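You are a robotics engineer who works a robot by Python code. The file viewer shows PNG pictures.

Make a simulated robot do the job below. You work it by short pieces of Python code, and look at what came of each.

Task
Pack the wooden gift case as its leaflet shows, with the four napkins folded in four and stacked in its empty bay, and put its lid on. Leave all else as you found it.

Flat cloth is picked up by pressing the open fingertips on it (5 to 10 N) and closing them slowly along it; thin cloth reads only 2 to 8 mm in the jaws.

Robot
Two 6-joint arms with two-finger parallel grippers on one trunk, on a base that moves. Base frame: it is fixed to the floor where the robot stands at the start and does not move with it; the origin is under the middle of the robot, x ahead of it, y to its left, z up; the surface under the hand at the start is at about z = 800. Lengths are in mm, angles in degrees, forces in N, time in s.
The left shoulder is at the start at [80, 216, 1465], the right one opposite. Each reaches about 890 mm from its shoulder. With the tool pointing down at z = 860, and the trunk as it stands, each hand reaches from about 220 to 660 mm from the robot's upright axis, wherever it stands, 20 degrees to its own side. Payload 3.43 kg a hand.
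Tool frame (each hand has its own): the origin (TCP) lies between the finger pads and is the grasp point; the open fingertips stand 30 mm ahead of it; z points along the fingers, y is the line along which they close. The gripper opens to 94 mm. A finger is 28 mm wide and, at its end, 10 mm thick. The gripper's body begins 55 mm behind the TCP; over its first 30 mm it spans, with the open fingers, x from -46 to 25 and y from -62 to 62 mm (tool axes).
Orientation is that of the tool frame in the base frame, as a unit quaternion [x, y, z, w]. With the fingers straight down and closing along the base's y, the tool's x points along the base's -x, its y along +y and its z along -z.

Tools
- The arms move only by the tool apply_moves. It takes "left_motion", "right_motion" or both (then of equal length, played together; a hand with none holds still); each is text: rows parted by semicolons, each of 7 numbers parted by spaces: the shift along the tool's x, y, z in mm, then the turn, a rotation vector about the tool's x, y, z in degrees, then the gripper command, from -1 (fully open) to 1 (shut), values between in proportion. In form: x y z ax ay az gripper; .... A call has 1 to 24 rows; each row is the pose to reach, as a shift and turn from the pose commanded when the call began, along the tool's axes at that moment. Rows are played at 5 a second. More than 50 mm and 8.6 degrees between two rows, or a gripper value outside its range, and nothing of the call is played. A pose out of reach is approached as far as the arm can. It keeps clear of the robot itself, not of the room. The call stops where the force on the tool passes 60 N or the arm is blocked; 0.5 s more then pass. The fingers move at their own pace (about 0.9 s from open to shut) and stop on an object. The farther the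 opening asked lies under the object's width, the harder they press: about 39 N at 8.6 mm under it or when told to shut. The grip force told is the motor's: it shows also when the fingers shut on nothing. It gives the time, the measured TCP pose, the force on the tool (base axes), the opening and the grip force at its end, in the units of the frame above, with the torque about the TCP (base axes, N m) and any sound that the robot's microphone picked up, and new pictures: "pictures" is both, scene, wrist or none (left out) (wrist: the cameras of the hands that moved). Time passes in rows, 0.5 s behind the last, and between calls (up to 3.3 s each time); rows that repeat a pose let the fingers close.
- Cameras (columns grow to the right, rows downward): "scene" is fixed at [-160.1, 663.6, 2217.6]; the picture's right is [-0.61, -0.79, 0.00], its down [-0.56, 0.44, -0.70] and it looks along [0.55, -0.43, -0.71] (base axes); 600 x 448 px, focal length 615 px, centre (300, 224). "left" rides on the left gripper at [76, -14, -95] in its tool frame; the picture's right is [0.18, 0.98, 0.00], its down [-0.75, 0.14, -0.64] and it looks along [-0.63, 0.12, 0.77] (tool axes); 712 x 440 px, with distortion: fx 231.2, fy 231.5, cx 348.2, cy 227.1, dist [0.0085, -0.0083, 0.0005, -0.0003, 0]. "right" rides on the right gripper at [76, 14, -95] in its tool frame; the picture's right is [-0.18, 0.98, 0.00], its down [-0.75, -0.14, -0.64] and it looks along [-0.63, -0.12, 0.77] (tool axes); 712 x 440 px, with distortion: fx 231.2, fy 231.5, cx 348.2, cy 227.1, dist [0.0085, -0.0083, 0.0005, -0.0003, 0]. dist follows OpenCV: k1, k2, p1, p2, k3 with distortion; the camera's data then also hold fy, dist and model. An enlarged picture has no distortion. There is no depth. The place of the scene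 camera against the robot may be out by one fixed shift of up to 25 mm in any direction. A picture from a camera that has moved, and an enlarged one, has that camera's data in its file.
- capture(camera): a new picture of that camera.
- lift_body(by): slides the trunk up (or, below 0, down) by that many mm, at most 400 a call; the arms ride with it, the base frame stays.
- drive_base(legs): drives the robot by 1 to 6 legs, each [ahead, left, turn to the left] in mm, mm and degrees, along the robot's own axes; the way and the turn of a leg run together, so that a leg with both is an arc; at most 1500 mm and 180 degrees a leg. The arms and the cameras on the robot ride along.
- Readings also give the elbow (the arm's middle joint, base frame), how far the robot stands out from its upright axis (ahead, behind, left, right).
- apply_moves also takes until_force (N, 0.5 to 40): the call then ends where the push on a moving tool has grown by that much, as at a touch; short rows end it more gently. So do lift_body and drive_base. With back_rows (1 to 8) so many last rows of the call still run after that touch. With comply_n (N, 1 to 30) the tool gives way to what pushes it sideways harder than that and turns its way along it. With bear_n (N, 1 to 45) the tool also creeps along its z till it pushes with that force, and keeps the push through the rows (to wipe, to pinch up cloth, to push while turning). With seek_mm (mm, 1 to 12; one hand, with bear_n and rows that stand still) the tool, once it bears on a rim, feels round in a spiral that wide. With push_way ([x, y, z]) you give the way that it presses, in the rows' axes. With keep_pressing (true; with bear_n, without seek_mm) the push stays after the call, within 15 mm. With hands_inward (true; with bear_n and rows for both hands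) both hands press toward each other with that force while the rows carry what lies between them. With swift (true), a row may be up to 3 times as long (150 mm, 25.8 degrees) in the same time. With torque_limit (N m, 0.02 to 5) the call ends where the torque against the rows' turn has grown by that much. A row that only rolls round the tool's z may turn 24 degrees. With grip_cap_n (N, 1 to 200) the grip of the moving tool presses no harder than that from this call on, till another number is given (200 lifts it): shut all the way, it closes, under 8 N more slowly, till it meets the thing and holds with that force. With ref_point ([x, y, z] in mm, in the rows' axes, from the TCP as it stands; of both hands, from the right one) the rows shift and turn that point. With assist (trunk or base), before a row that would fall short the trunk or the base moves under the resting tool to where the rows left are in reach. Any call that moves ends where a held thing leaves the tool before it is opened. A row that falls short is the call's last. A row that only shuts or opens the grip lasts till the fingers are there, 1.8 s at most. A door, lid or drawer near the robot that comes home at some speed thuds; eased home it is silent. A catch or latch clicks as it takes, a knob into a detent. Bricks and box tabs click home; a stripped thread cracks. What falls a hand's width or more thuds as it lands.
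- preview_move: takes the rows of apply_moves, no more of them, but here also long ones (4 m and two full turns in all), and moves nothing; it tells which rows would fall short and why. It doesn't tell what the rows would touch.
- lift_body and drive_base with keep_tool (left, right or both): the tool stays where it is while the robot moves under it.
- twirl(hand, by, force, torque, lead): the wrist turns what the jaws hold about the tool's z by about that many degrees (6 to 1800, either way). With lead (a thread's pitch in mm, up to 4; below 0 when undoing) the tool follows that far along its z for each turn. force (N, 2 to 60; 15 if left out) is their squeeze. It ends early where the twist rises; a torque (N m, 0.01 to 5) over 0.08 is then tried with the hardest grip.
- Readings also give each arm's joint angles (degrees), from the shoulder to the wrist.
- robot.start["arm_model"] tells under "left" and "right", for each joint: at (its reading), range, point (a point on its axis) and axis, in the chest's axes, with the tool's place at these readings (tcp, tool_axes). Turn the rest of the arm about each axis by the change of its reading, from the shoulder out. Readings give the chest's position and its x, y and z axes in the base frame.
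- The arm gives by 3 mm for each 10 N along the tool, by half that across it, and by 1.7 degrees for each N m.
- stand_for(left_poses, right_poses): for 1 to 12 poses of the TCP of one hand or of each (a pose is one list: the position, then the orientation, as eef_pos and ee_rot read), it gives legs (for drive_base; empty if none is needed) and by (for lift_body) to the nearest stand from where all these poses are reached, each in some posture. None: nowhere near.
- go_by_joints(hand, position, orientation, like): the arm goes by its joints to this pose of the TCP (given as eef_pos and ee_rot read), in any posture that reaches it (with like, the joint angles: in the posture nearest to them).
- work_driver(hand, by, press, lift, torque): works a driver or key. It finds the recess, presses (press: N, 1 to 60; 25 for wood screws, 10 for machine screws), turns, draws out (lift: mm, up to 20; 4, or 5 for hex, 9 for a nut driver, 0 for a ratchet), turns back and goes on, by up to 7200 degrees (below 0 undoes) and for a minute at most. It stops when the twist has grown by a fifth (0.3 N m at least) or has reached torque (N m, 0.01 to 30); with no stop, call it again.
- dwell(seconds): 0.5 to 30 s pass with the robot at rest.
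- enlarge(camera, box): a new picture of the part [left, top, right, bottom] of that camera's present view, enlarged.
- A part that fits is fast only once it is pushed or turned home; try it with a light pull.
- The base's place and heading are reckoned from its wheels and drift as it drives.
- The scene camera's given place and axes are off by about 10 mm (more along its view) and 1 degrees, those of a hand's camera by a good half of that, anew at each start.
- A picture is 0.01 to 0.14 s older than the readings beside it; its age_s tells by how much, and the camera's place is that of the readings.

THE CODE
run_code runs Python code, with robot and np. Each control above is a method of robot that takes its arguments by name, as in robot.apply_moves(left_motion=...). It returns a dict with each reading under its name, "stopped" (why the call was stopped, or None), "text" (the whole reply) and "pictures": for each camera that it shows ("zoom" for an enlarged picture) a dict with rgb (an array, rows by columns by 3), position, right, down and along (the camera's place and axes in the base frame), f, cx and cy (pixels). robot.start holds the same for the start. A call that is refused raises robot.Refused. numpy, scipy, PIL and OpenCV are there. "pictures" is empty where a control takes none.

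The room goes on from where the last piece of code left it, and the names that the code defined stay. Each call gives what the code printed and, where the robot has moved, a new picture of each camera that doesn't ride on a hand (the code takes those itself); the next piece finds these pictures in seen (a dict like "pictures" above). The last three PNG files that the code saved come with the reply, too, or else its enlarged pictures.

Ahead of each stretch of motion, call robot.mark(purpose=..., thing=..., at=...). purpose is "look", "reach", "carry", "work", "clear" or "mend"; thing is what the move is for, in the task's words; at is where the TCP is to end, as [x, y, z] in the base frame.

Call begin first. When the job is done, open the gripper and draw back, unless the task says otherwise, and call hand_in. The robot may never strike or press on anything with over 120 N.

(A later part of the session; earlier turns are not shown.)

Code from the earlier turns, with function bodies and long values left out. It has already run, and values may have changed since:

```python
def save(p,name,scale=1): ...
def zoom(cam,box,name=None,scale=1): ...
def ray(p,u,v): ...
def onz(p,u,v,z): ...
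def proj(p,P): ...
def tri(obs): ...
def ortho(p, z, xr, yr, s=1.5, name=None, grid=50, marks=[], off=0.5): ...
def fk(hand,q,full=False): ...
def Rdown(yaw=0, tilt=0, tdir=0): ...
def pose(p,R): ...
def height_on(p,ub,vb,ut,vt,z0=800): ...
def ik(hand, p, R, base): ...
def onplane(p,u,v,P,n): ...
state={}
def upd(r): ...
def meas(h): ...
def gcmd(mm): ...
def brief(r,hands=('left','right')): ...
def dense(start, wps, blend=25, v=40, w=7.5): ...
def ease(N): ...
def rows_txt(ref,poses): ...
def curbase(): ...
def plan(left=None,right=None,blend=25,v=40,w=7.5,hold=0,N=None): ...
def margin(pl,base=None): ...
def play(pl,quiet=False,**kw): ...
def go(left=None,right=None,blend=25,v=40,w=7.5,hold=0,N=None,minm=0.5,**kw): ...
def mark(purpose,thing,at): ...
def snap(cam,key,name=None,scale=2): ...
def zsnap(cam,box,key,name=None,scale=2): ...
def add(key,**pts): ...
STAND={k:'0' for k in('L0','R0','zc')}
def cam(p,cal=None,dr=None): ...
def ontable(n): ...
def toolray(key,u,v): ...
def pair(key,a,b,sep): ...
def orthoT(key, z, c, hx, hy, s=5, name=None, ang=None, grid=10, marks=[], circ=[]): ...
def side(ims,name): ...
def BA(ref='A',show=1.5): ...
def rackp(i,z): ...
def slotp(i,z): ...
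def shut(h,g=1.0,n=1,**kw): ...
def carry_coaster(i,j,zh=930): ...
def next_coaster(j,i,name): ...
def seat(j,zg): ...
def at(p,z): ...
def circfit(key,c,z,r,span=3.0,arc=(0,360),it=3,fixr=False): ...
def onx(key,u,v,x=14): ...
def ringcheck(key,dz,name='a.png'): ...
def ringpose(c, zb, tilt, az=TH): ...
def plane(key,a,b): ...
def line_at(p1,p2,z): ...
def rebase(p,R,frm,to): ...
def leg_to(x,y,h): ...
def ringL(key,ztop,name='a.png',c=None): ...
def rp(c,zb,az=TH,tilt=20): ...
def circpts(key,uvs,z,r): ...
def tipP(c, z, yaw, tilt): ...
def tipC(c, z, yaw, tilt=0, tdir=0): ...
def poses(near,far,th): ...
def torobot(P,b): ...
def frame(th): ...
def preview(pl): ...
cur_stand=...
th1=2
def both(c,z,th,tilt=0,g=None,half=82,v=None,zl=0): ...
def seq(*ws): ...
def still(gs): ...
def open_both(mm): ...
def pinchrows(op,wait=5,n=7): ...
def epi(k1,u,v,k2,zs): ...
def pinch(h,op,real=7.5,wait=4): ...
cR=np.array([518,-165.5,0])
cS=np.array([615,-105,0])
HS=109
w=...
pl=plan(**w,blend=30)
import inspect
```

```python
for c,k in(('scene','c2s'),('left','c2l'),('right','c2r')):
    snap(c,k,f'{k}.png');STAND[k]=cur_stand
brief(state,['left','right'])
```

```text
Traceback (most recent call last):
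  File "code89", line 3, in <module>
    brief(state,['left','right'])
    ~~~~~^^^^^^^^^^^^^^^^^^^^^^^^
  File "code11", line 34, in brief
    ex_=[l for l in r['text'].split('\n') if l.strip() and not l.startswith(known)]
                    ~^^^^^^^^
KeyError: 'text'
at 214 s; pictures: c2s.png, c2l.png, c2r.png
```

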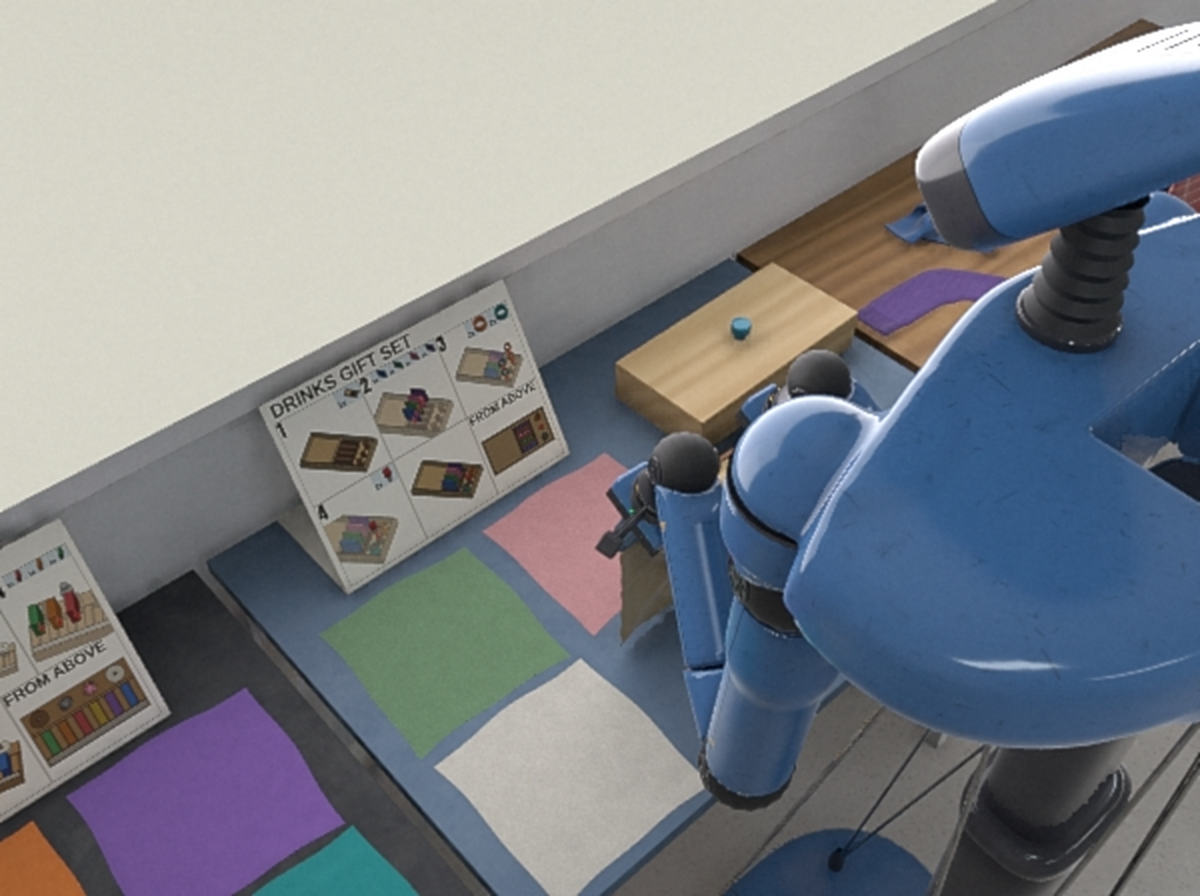

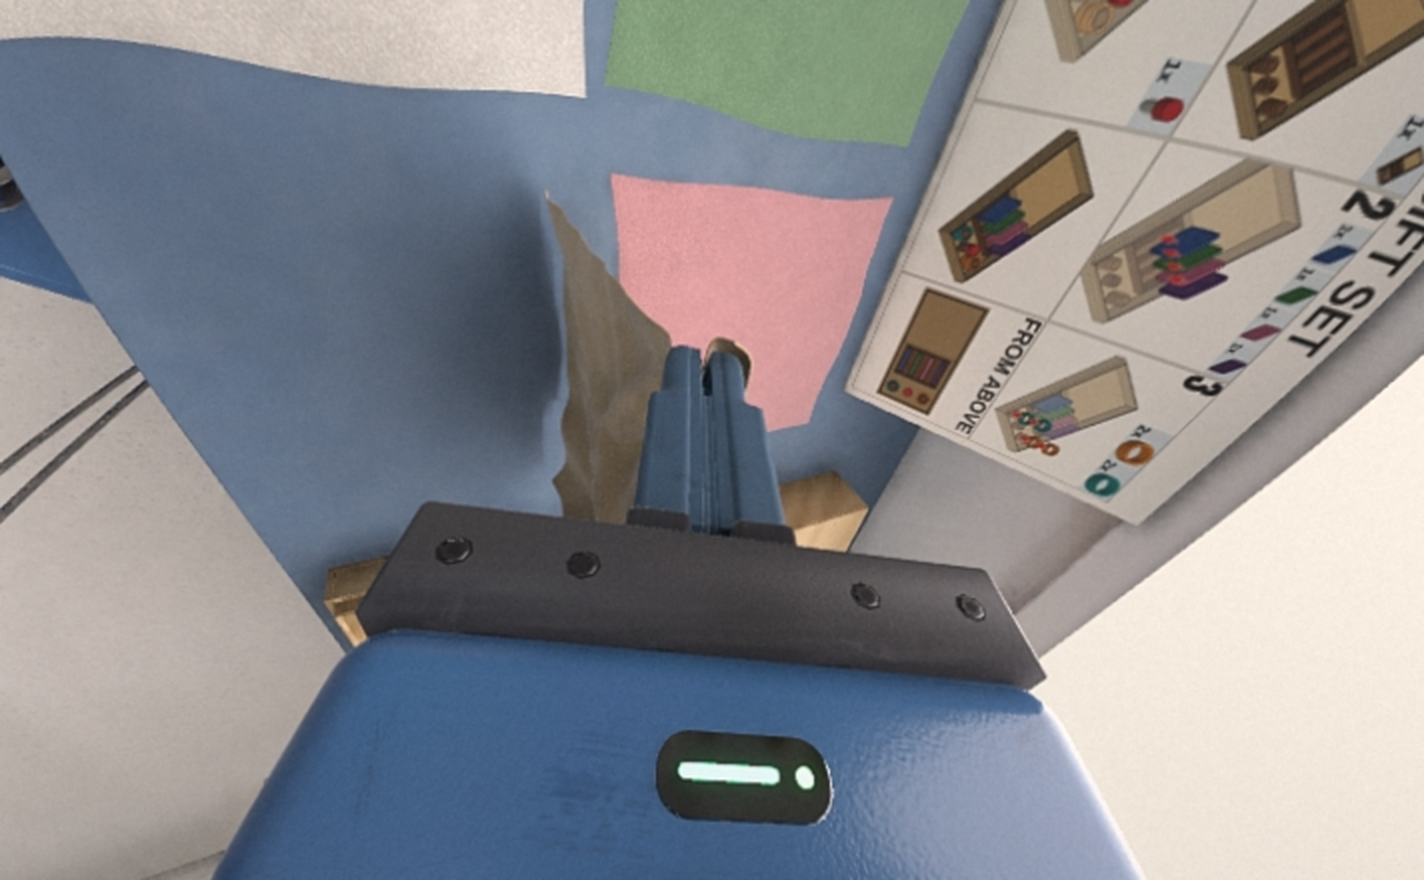

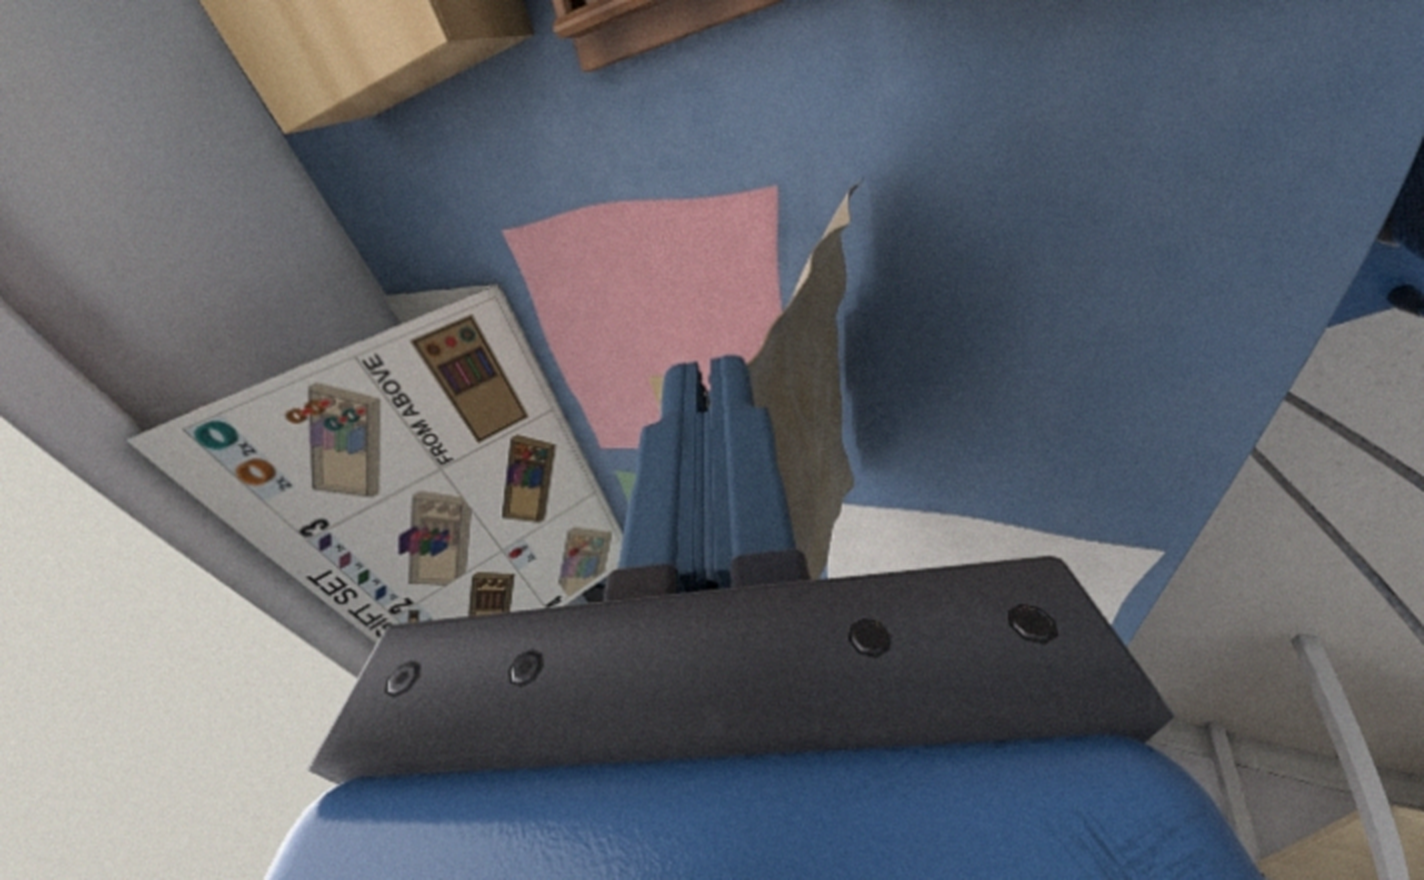

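```python
def cx_(x): # point on the centre line of the napkin
    return [x,-105+(x-615)*np.tan(np.radians(th1))]
W=seq(both(cx_(611),1000,th1,20,1,109),both(cx_(560),950,th1,14,1,109),both(cx_(462),866,th1,4,1,109))
pl=plan(**W,blend=20,v=22)
print(len(pl['left']),margin(pl),preview(pl))
```

```text
preview: every row is in reach
11 {'left': 7.2, 'right': 8.0} True
at 214 s; pictures: scene
```

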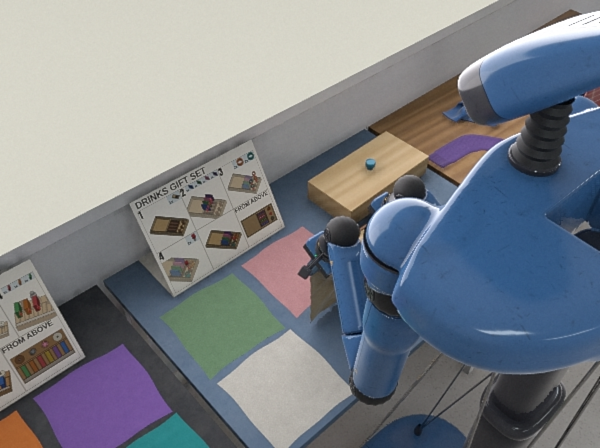

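```python
mark('work','tan napkin',W['right'][-1][0])
play(pl)
for c,k in(('left','c3l'),('right','c3r')):
    snap(c,k,f'{k}.png');STAND[k]=cur_stand
side([orthoT('c3l',801,[530,-105],130,170,2.2,None,th1,20),orthoT('c3r',801,[530,-105],130,170,2.2,None,th1,20)],'o.png')
```

```text
t=216.5 stopped=None base=[174.5, -95.7, 2.9] chest=[ 175.5  -97.4 1425.6]
 left: p=[456.7  -1.2 895.2] yaw=-88.0 z=[0.075, -0.0, -0.997] F=[-1.4  3.1  5.7] M=[-1.02, -0.41, -0.06] open=1.4 grip=39.6 q=[-34.8 -19.6   0.  121.2  -2.2 -98.  -56.4]
 right: p=[ 463.4 -219.6  895.4] yaw=91.9 z=[0.071, -0.002, -0.997] F=[ 1.1 -0.2 -1.6] M=[0.29, 0.15, 0.15] open=2.1 grip=16.3 q=[-23.2 -24.3   0.  124.5  -1.8 -96.7 -66.1]
 | left joints allow a turn about the tool's z of: [110.0, -220.0] | right joints allow a turn about the tool's z of: [230.0, -100.0]
at 217 s; pictures: scene, c3l.png, c3r.png, o.png
```

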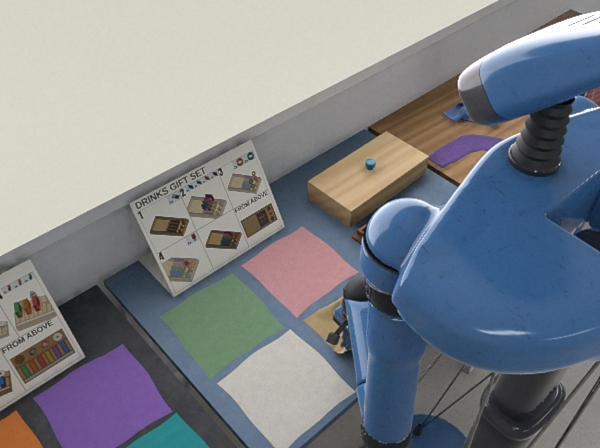

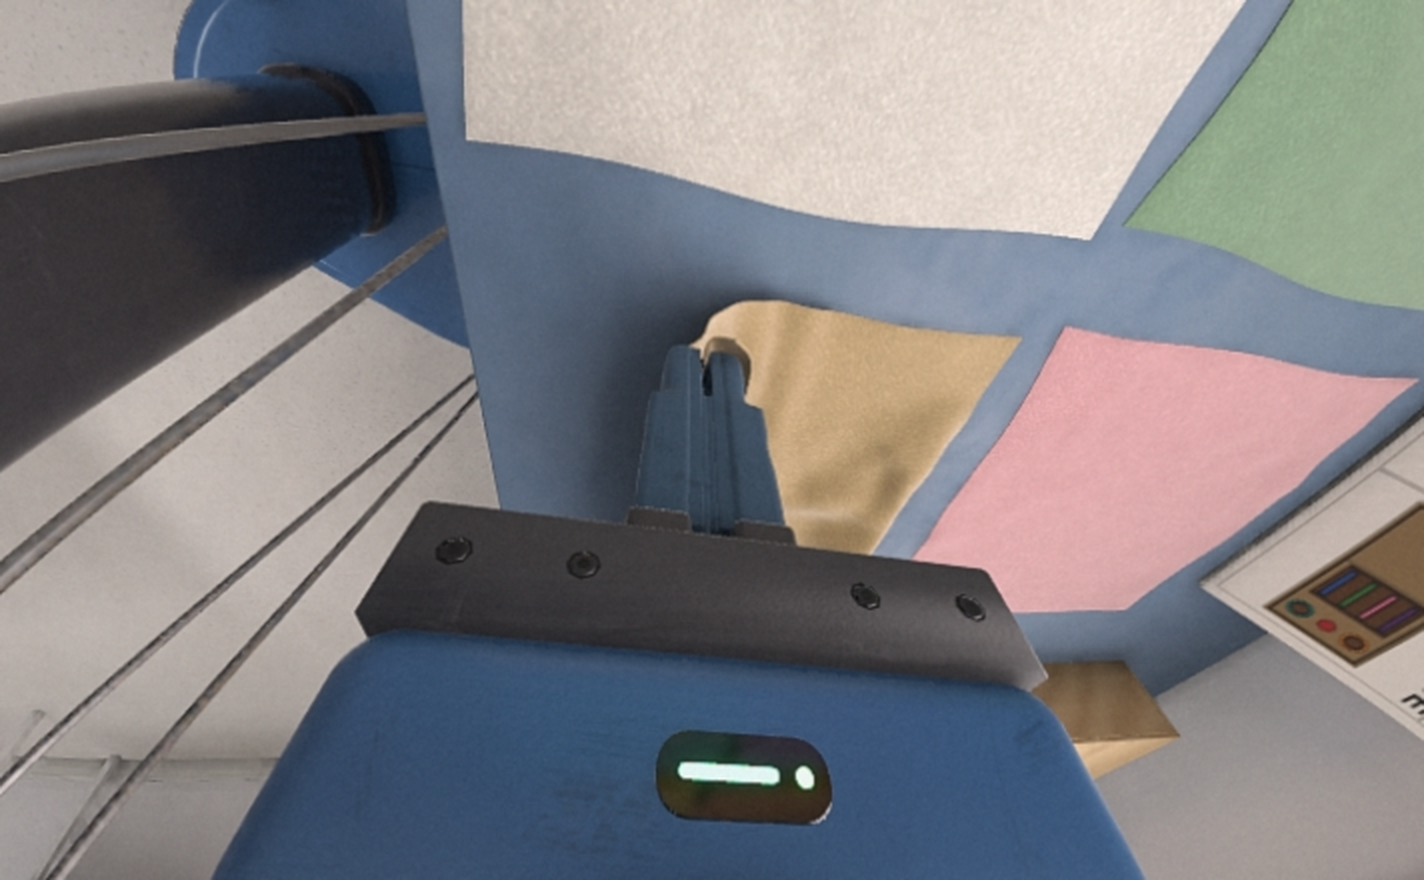

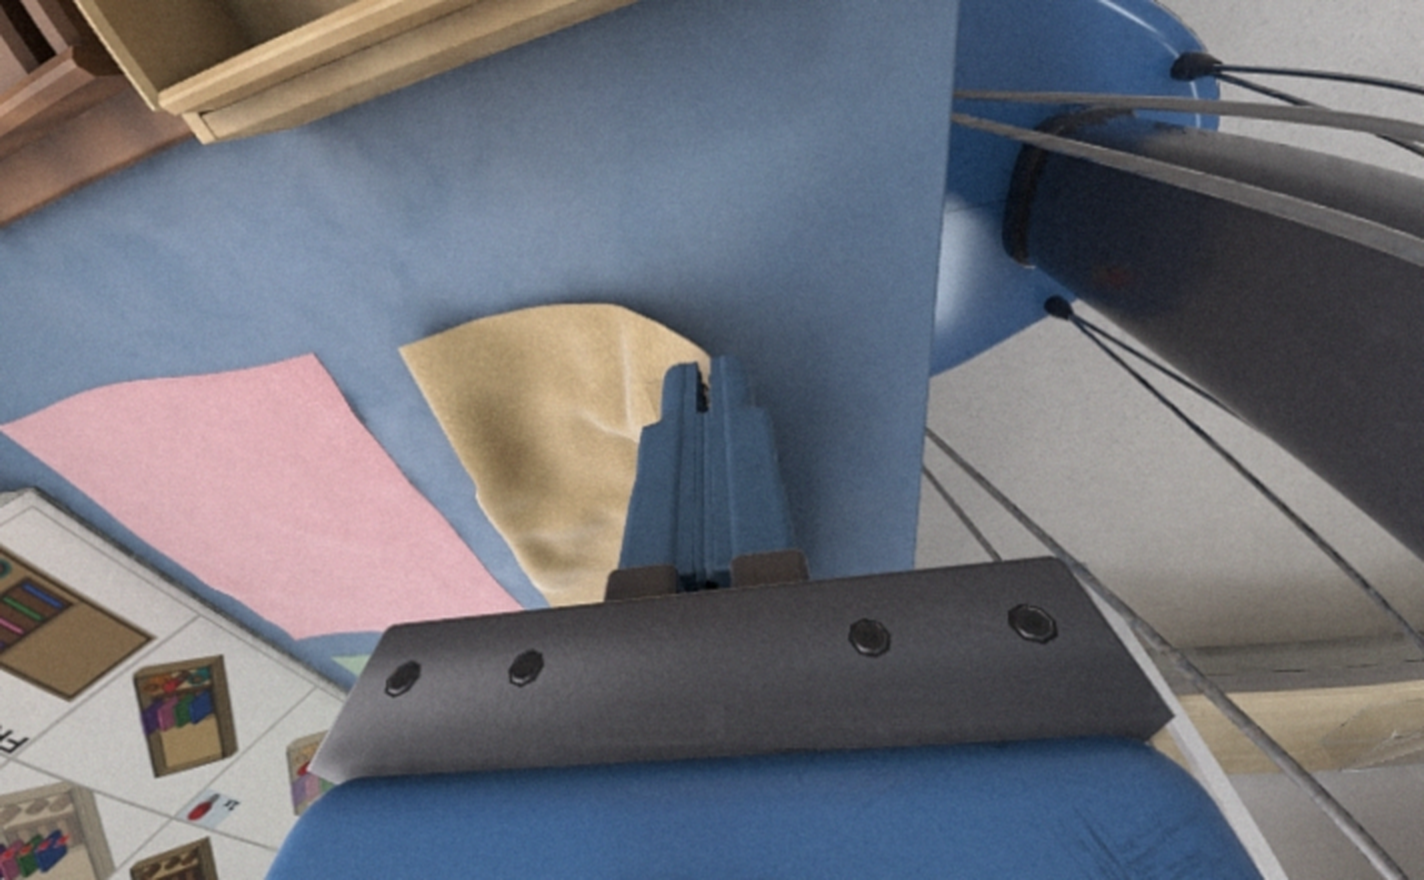

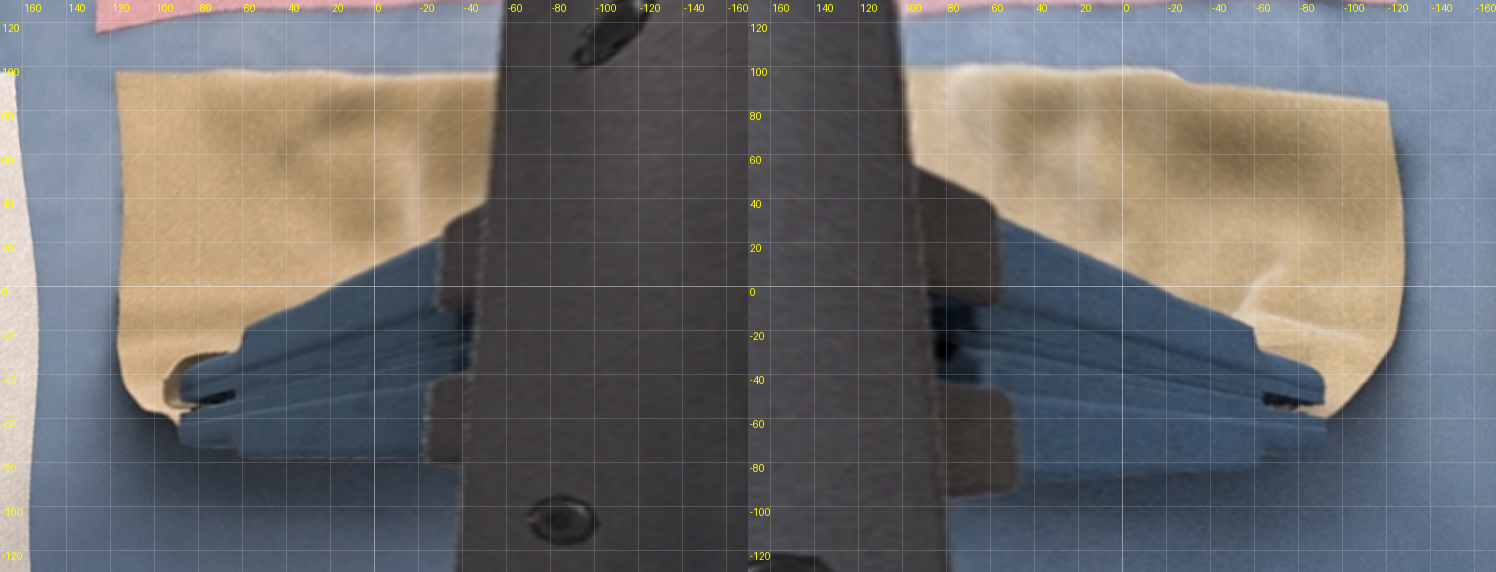

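```python
W=seq(both(cx_(495),874,th1,3,1,109),both(cx_(540),856,th1,1,1,109),both(cx_(563),826,0.5,0,1,109))
pl=plan(**W,blend=25,v=20)
print(len(pl['left']),margin(pl))
mark('work','tan napkin',W['right'][-1][0])
play(pl)
for c,k in(('left','c4l'),('right','c4r')):
    snap(c,k,f'{k}.png');STAND[k]=cur_stand
side([orthoT('c4l',801,[560,-105],110,170,2.2,None,th1,20),orthoT('c4r',801,[560,-105],110,170,2.2,None,th1,20)],'o.png')
```

```text
8 {'left': 13.5, 'right': 14.1}
t=218.7 stopped=None base=[174.5, -95.7, 2.9] chest=[ 175.5  -97.4 1425.6]
 left: p=[562.2   2.3 855.8] yaw=-89.4 z=[0.001, 0.004, -1.0] F=[-2.3  5.   4.7] M=[-1.34, -0.57, -0.12] open=1.4 grip=39.1 q=[-23.7  -2.8   0.   99.2  -0.3 -96.5 -68.6]
 right: p=[ 564.4 -215.3  855.5] yaw=90.4 z=[0.001, 0.007, -1.0] F=[ 0.1  0.7 -3. ] M=[-0.12, 0.17, 0.23] open=2.1 grip=15.8 q=[-14.3  -7.1   0.  103.6   0.4 -96.3 -73.3]
 | left joints allow a turn about the tool's z of: [100.0, -240.0] | right joints allow a turn about the tool's z of: [240.0, -90.0]
at 219 s; pictures: scene, c4l.png, c4r.png, o.png
```

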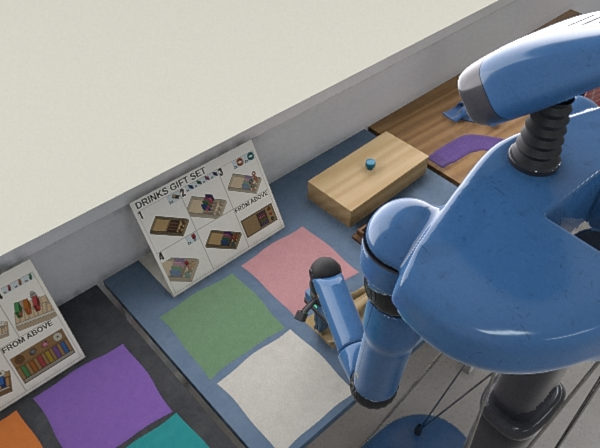

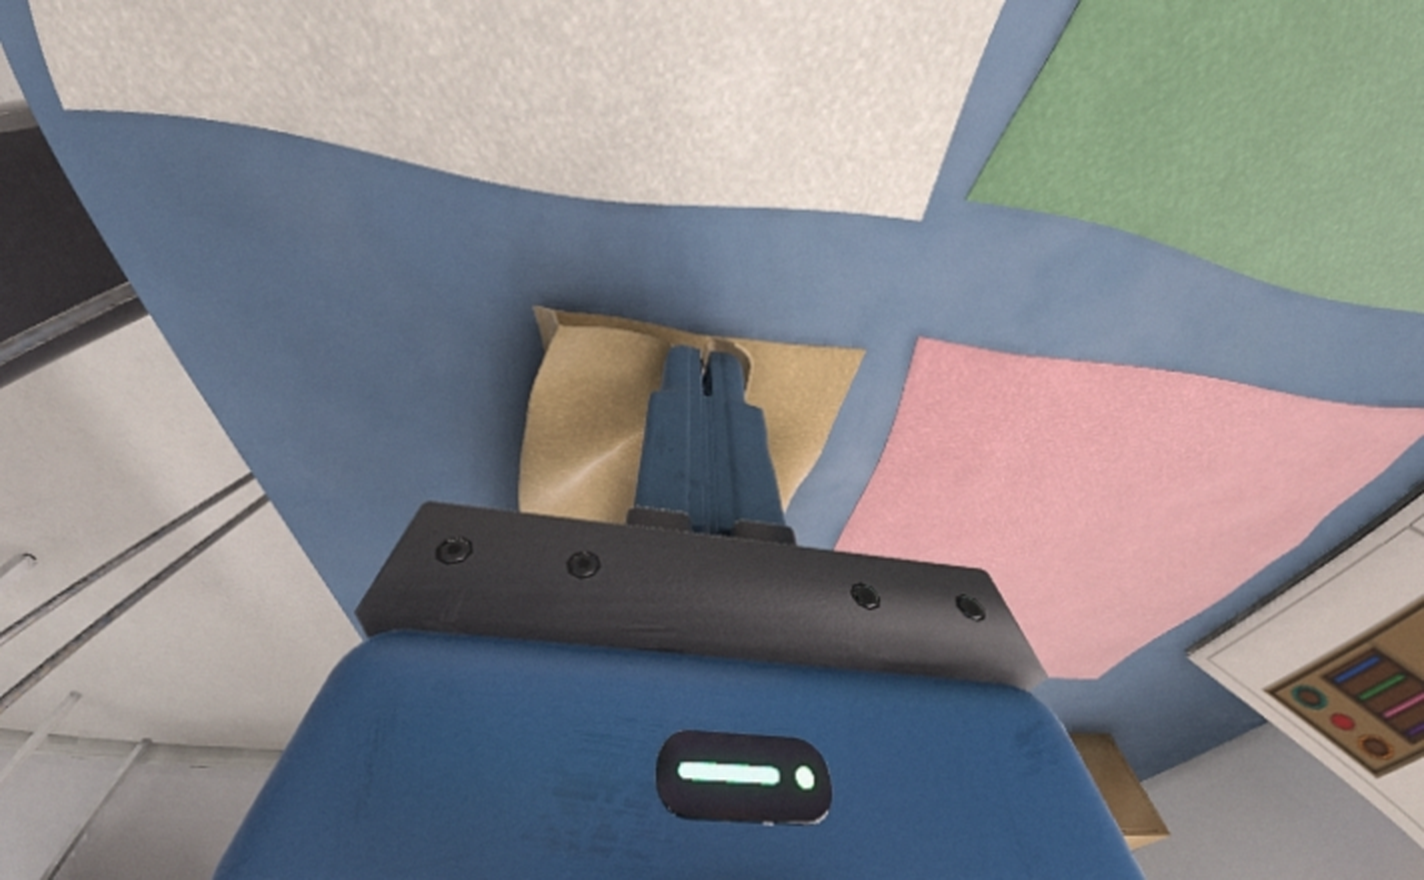

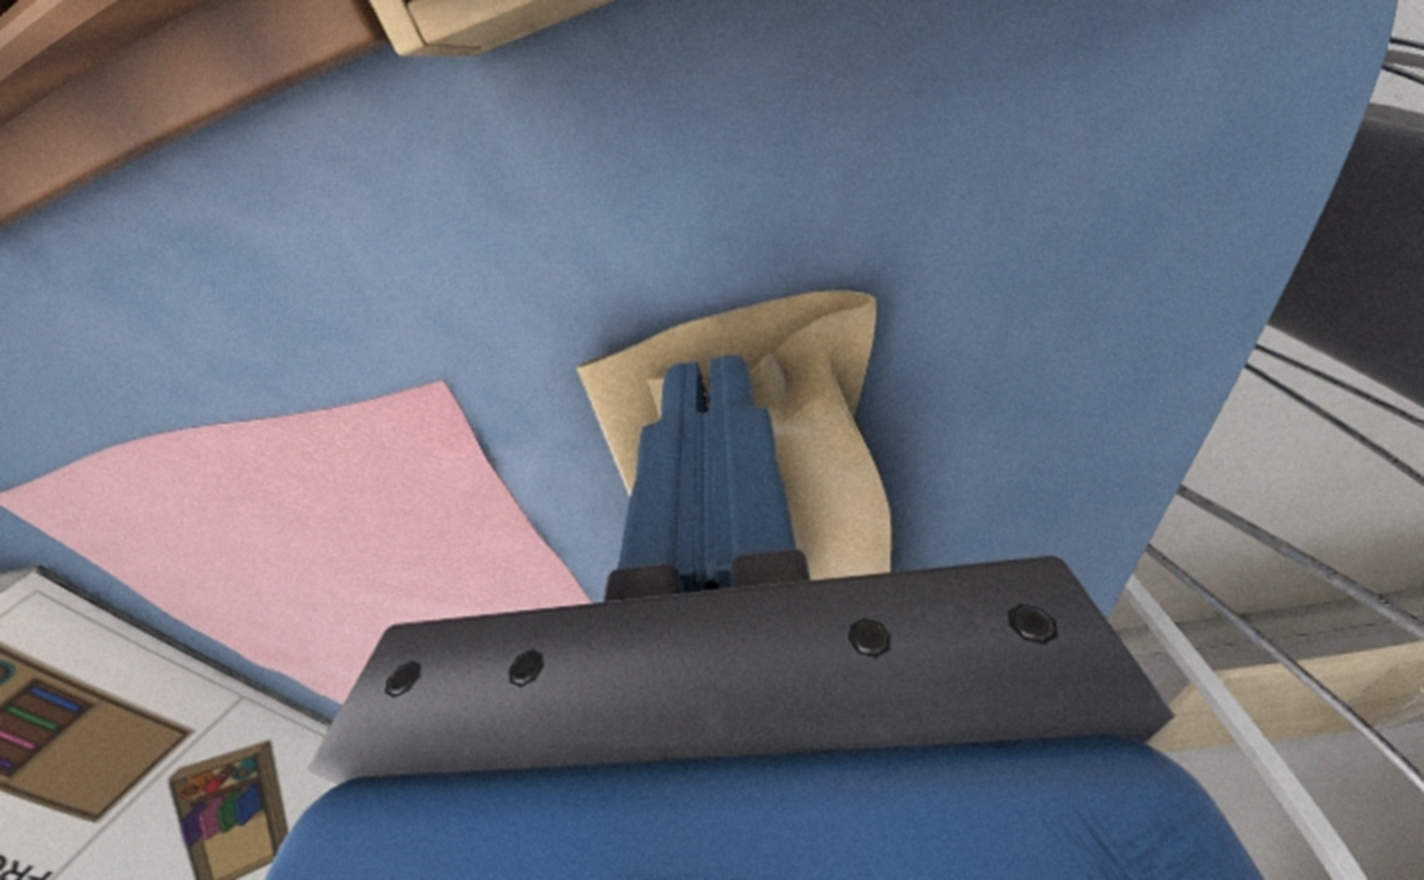

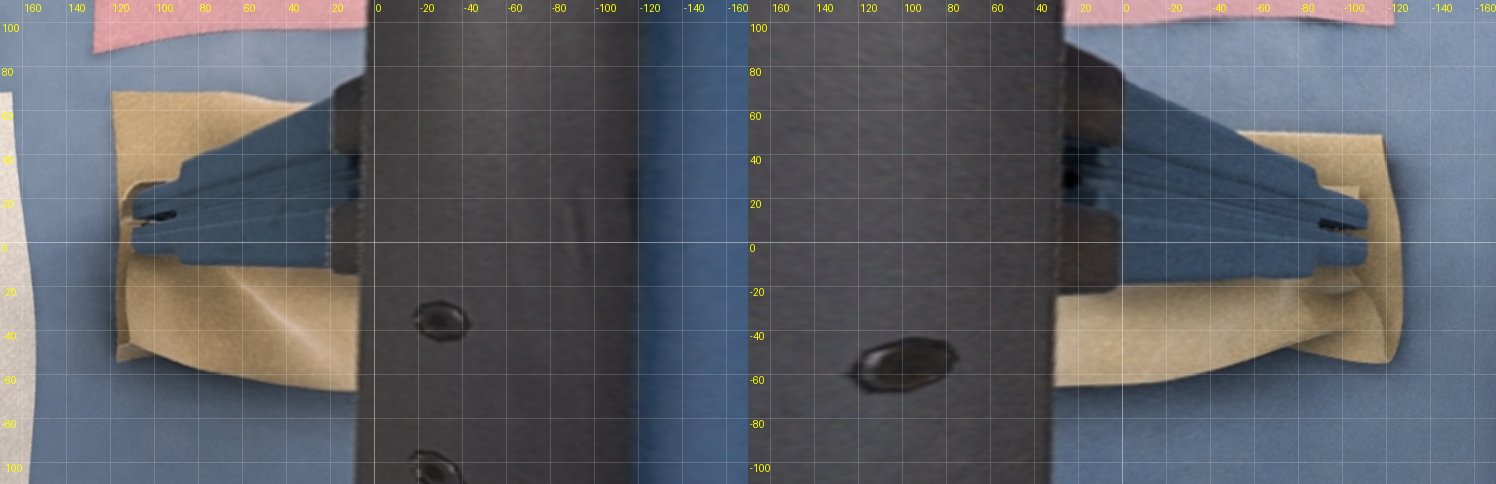

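```python
zsnap('right',[270,130,460,300],'c4rz','a.png',2);zsnap('left',[240,130,450,280],'c4lz','b.png',2)
zsnap('scene',[280,270,380,370],'c4sz','c.png',2)
```

```text
at 219 s; pictures: a.png, b.png, c.png
```

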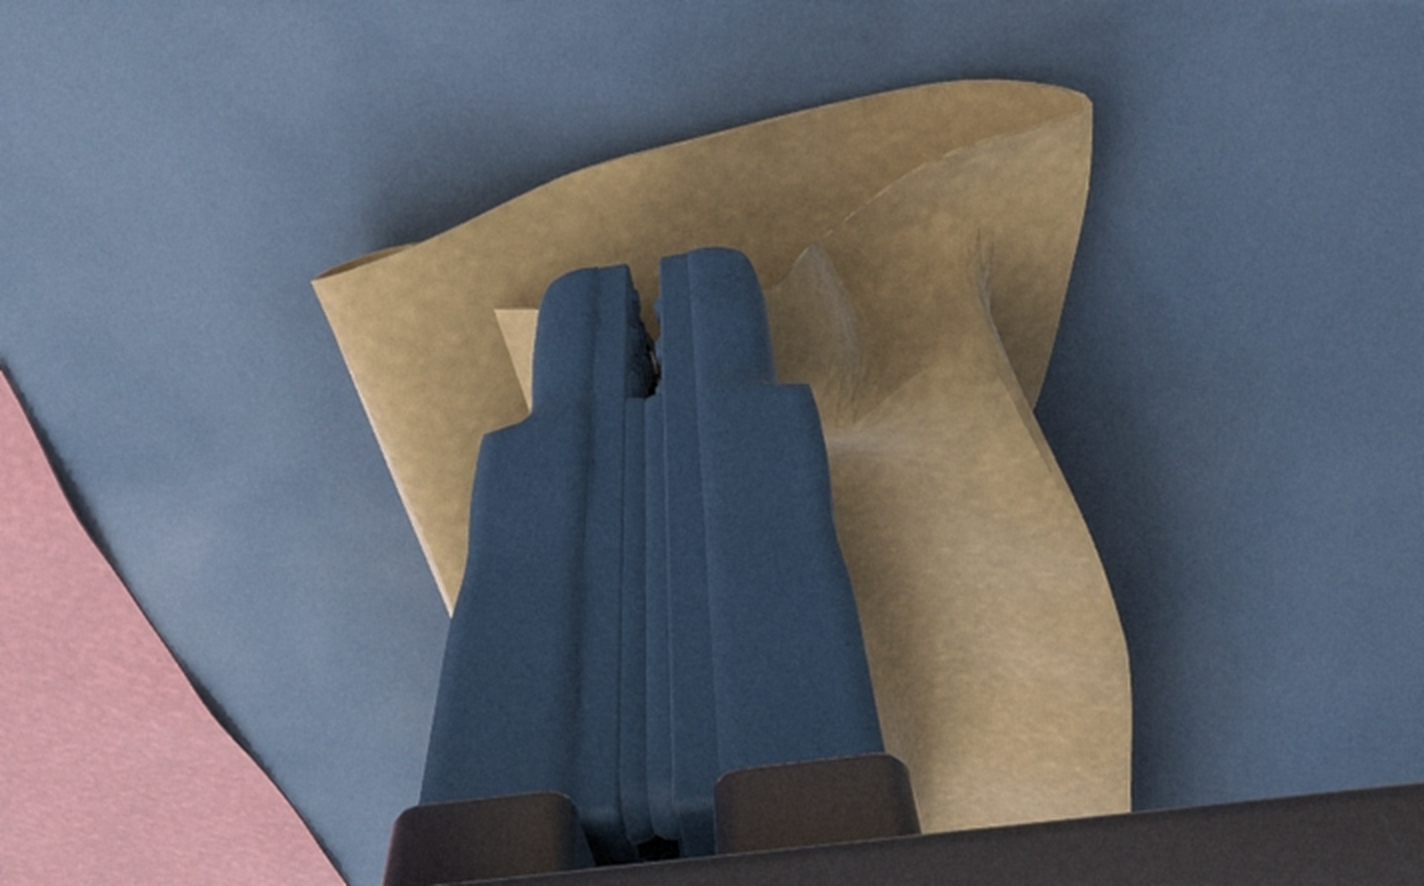

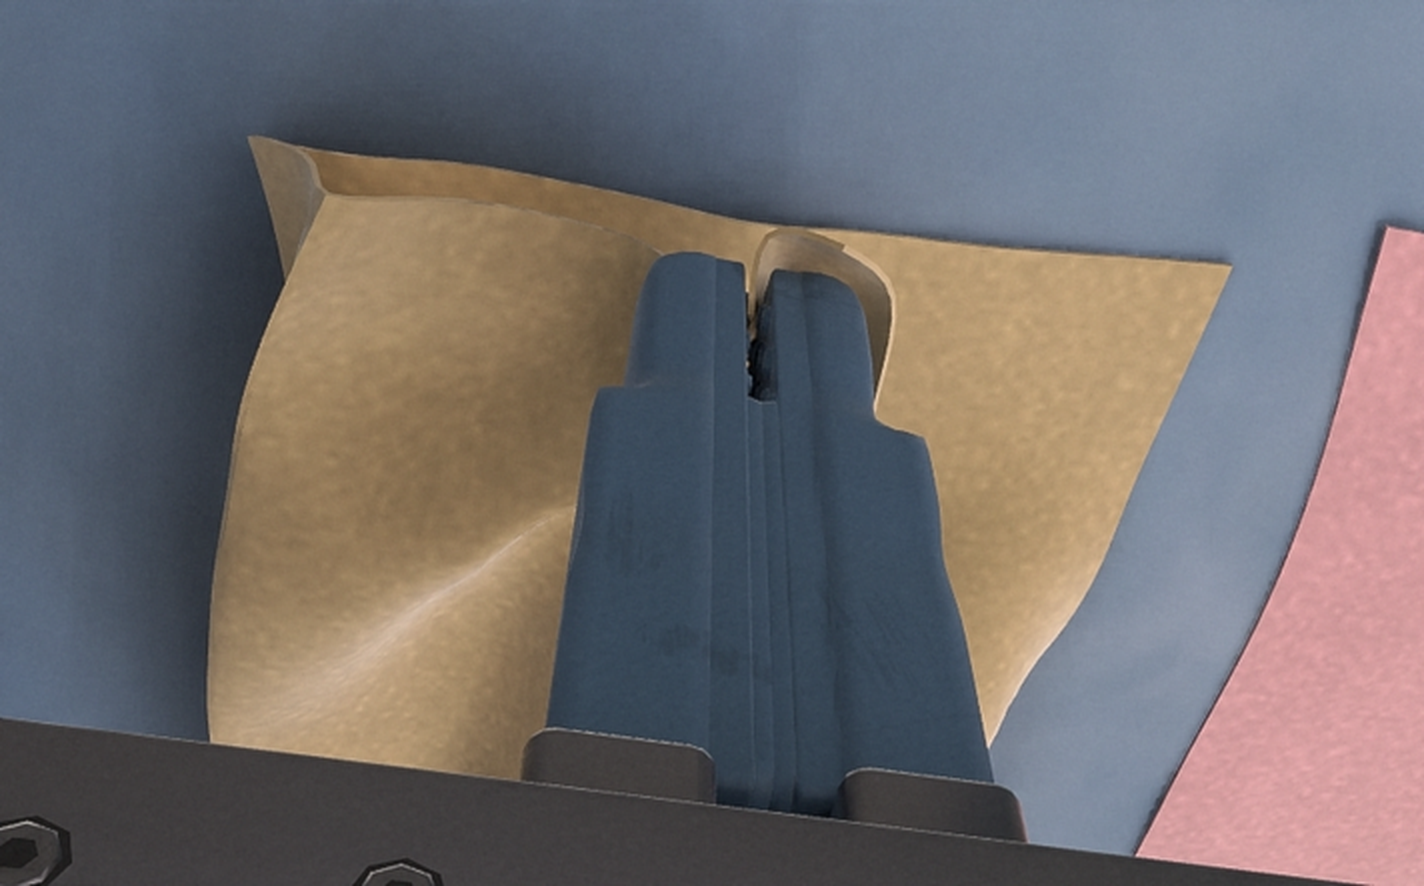

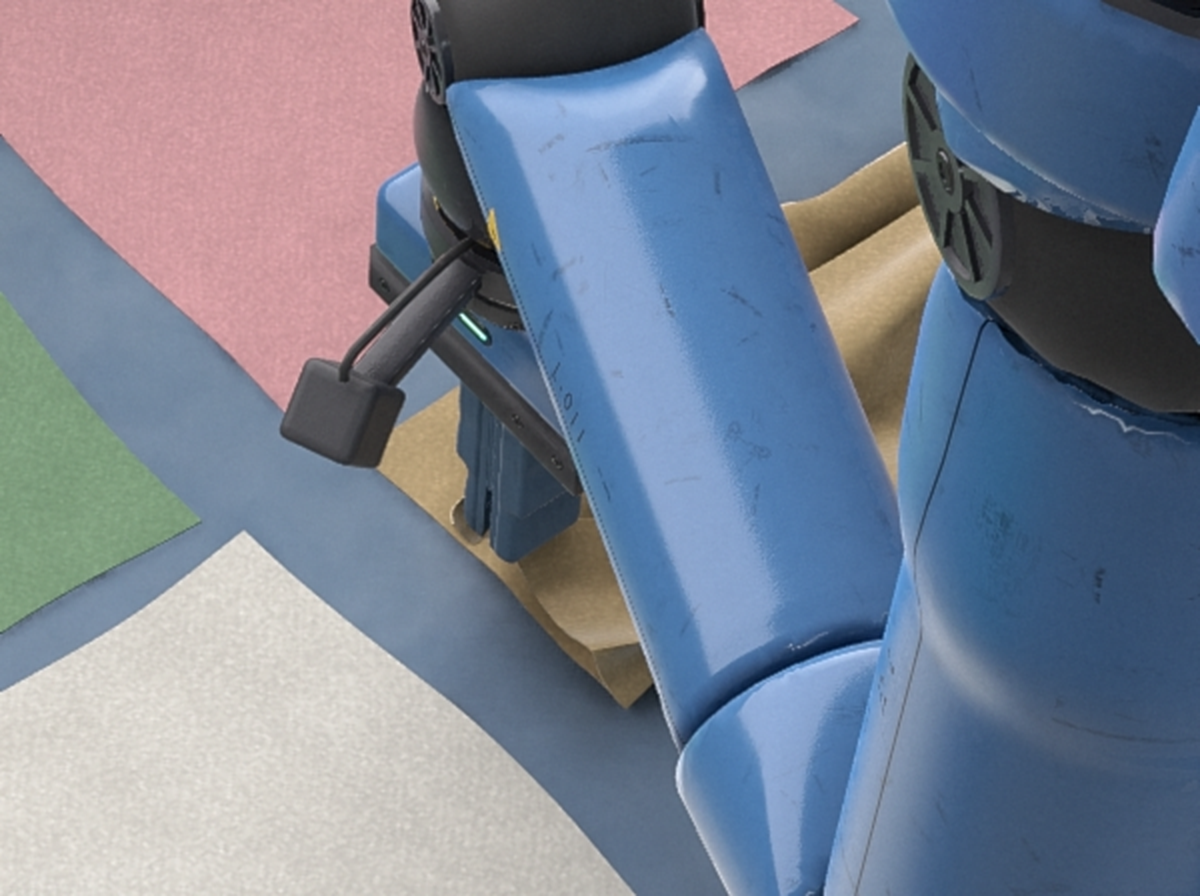

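```python
W=seq(both(cx_(530),856,th1,0,1,109),both(cx_(470),878,th1,0,1,109),both(cx_(424),886,th1,0,1,109))
pl=plan(**W,blend=25,v=20)
print(len(pl['left']),margin(pl))
if preview(pl):
    mark('mend','tan napkin',W['right'][-1][0])
    play(pl)
    for c,k in(('left','c5l'),('right','c5r')):
        snap(c,k,f'{k}.png');STAND[k]=cur_stand
    side([orthoT('c5l',801,[530,-105],130,170,2.2,None,th1,20),orthoT('c5r',801,[530,-105],130,170,2.2,None,th1,20)],'o.png')
```

```text
9 {'left': 10.0, 'right': 11.4}
preview: every row is in reach
t=220.9 stopped=None base=[174.5, -95.7, 2.9] chest=[ 175.6  -97.4 1425.6]
 left: p=[420.2  -2.6 916.3] yaw=-88.4 z=[0.001, -0.001, -1.0] F=[-1.4  3.5  5.4] M=[-1.13, -0.48, -0.05] open=1.4 grip=39.4 q=[ -38.2  -22.1    0.   126.9    0.  -104.7  -53.1]
 right: p=[ 428.1 -221.3  916.6] yaw=91.9 z=[-0.001, 0.001, -1.0] F=[ 1.1  0.6 -1.2] M=[0.16, 0.18, -0.06] open=2.1 grip=16.5 q=[ -25.5  -27.3    0.   130.3    0.1 -103.   -63.7]
 | left joints allow a turn about the tool's z of: [120.0, -220.0] | right joints allow a turn about the tool's z of: [230.0, -100.0]
at 221 s; pictures: scene, c5l.png, c5r.png, o.png
```

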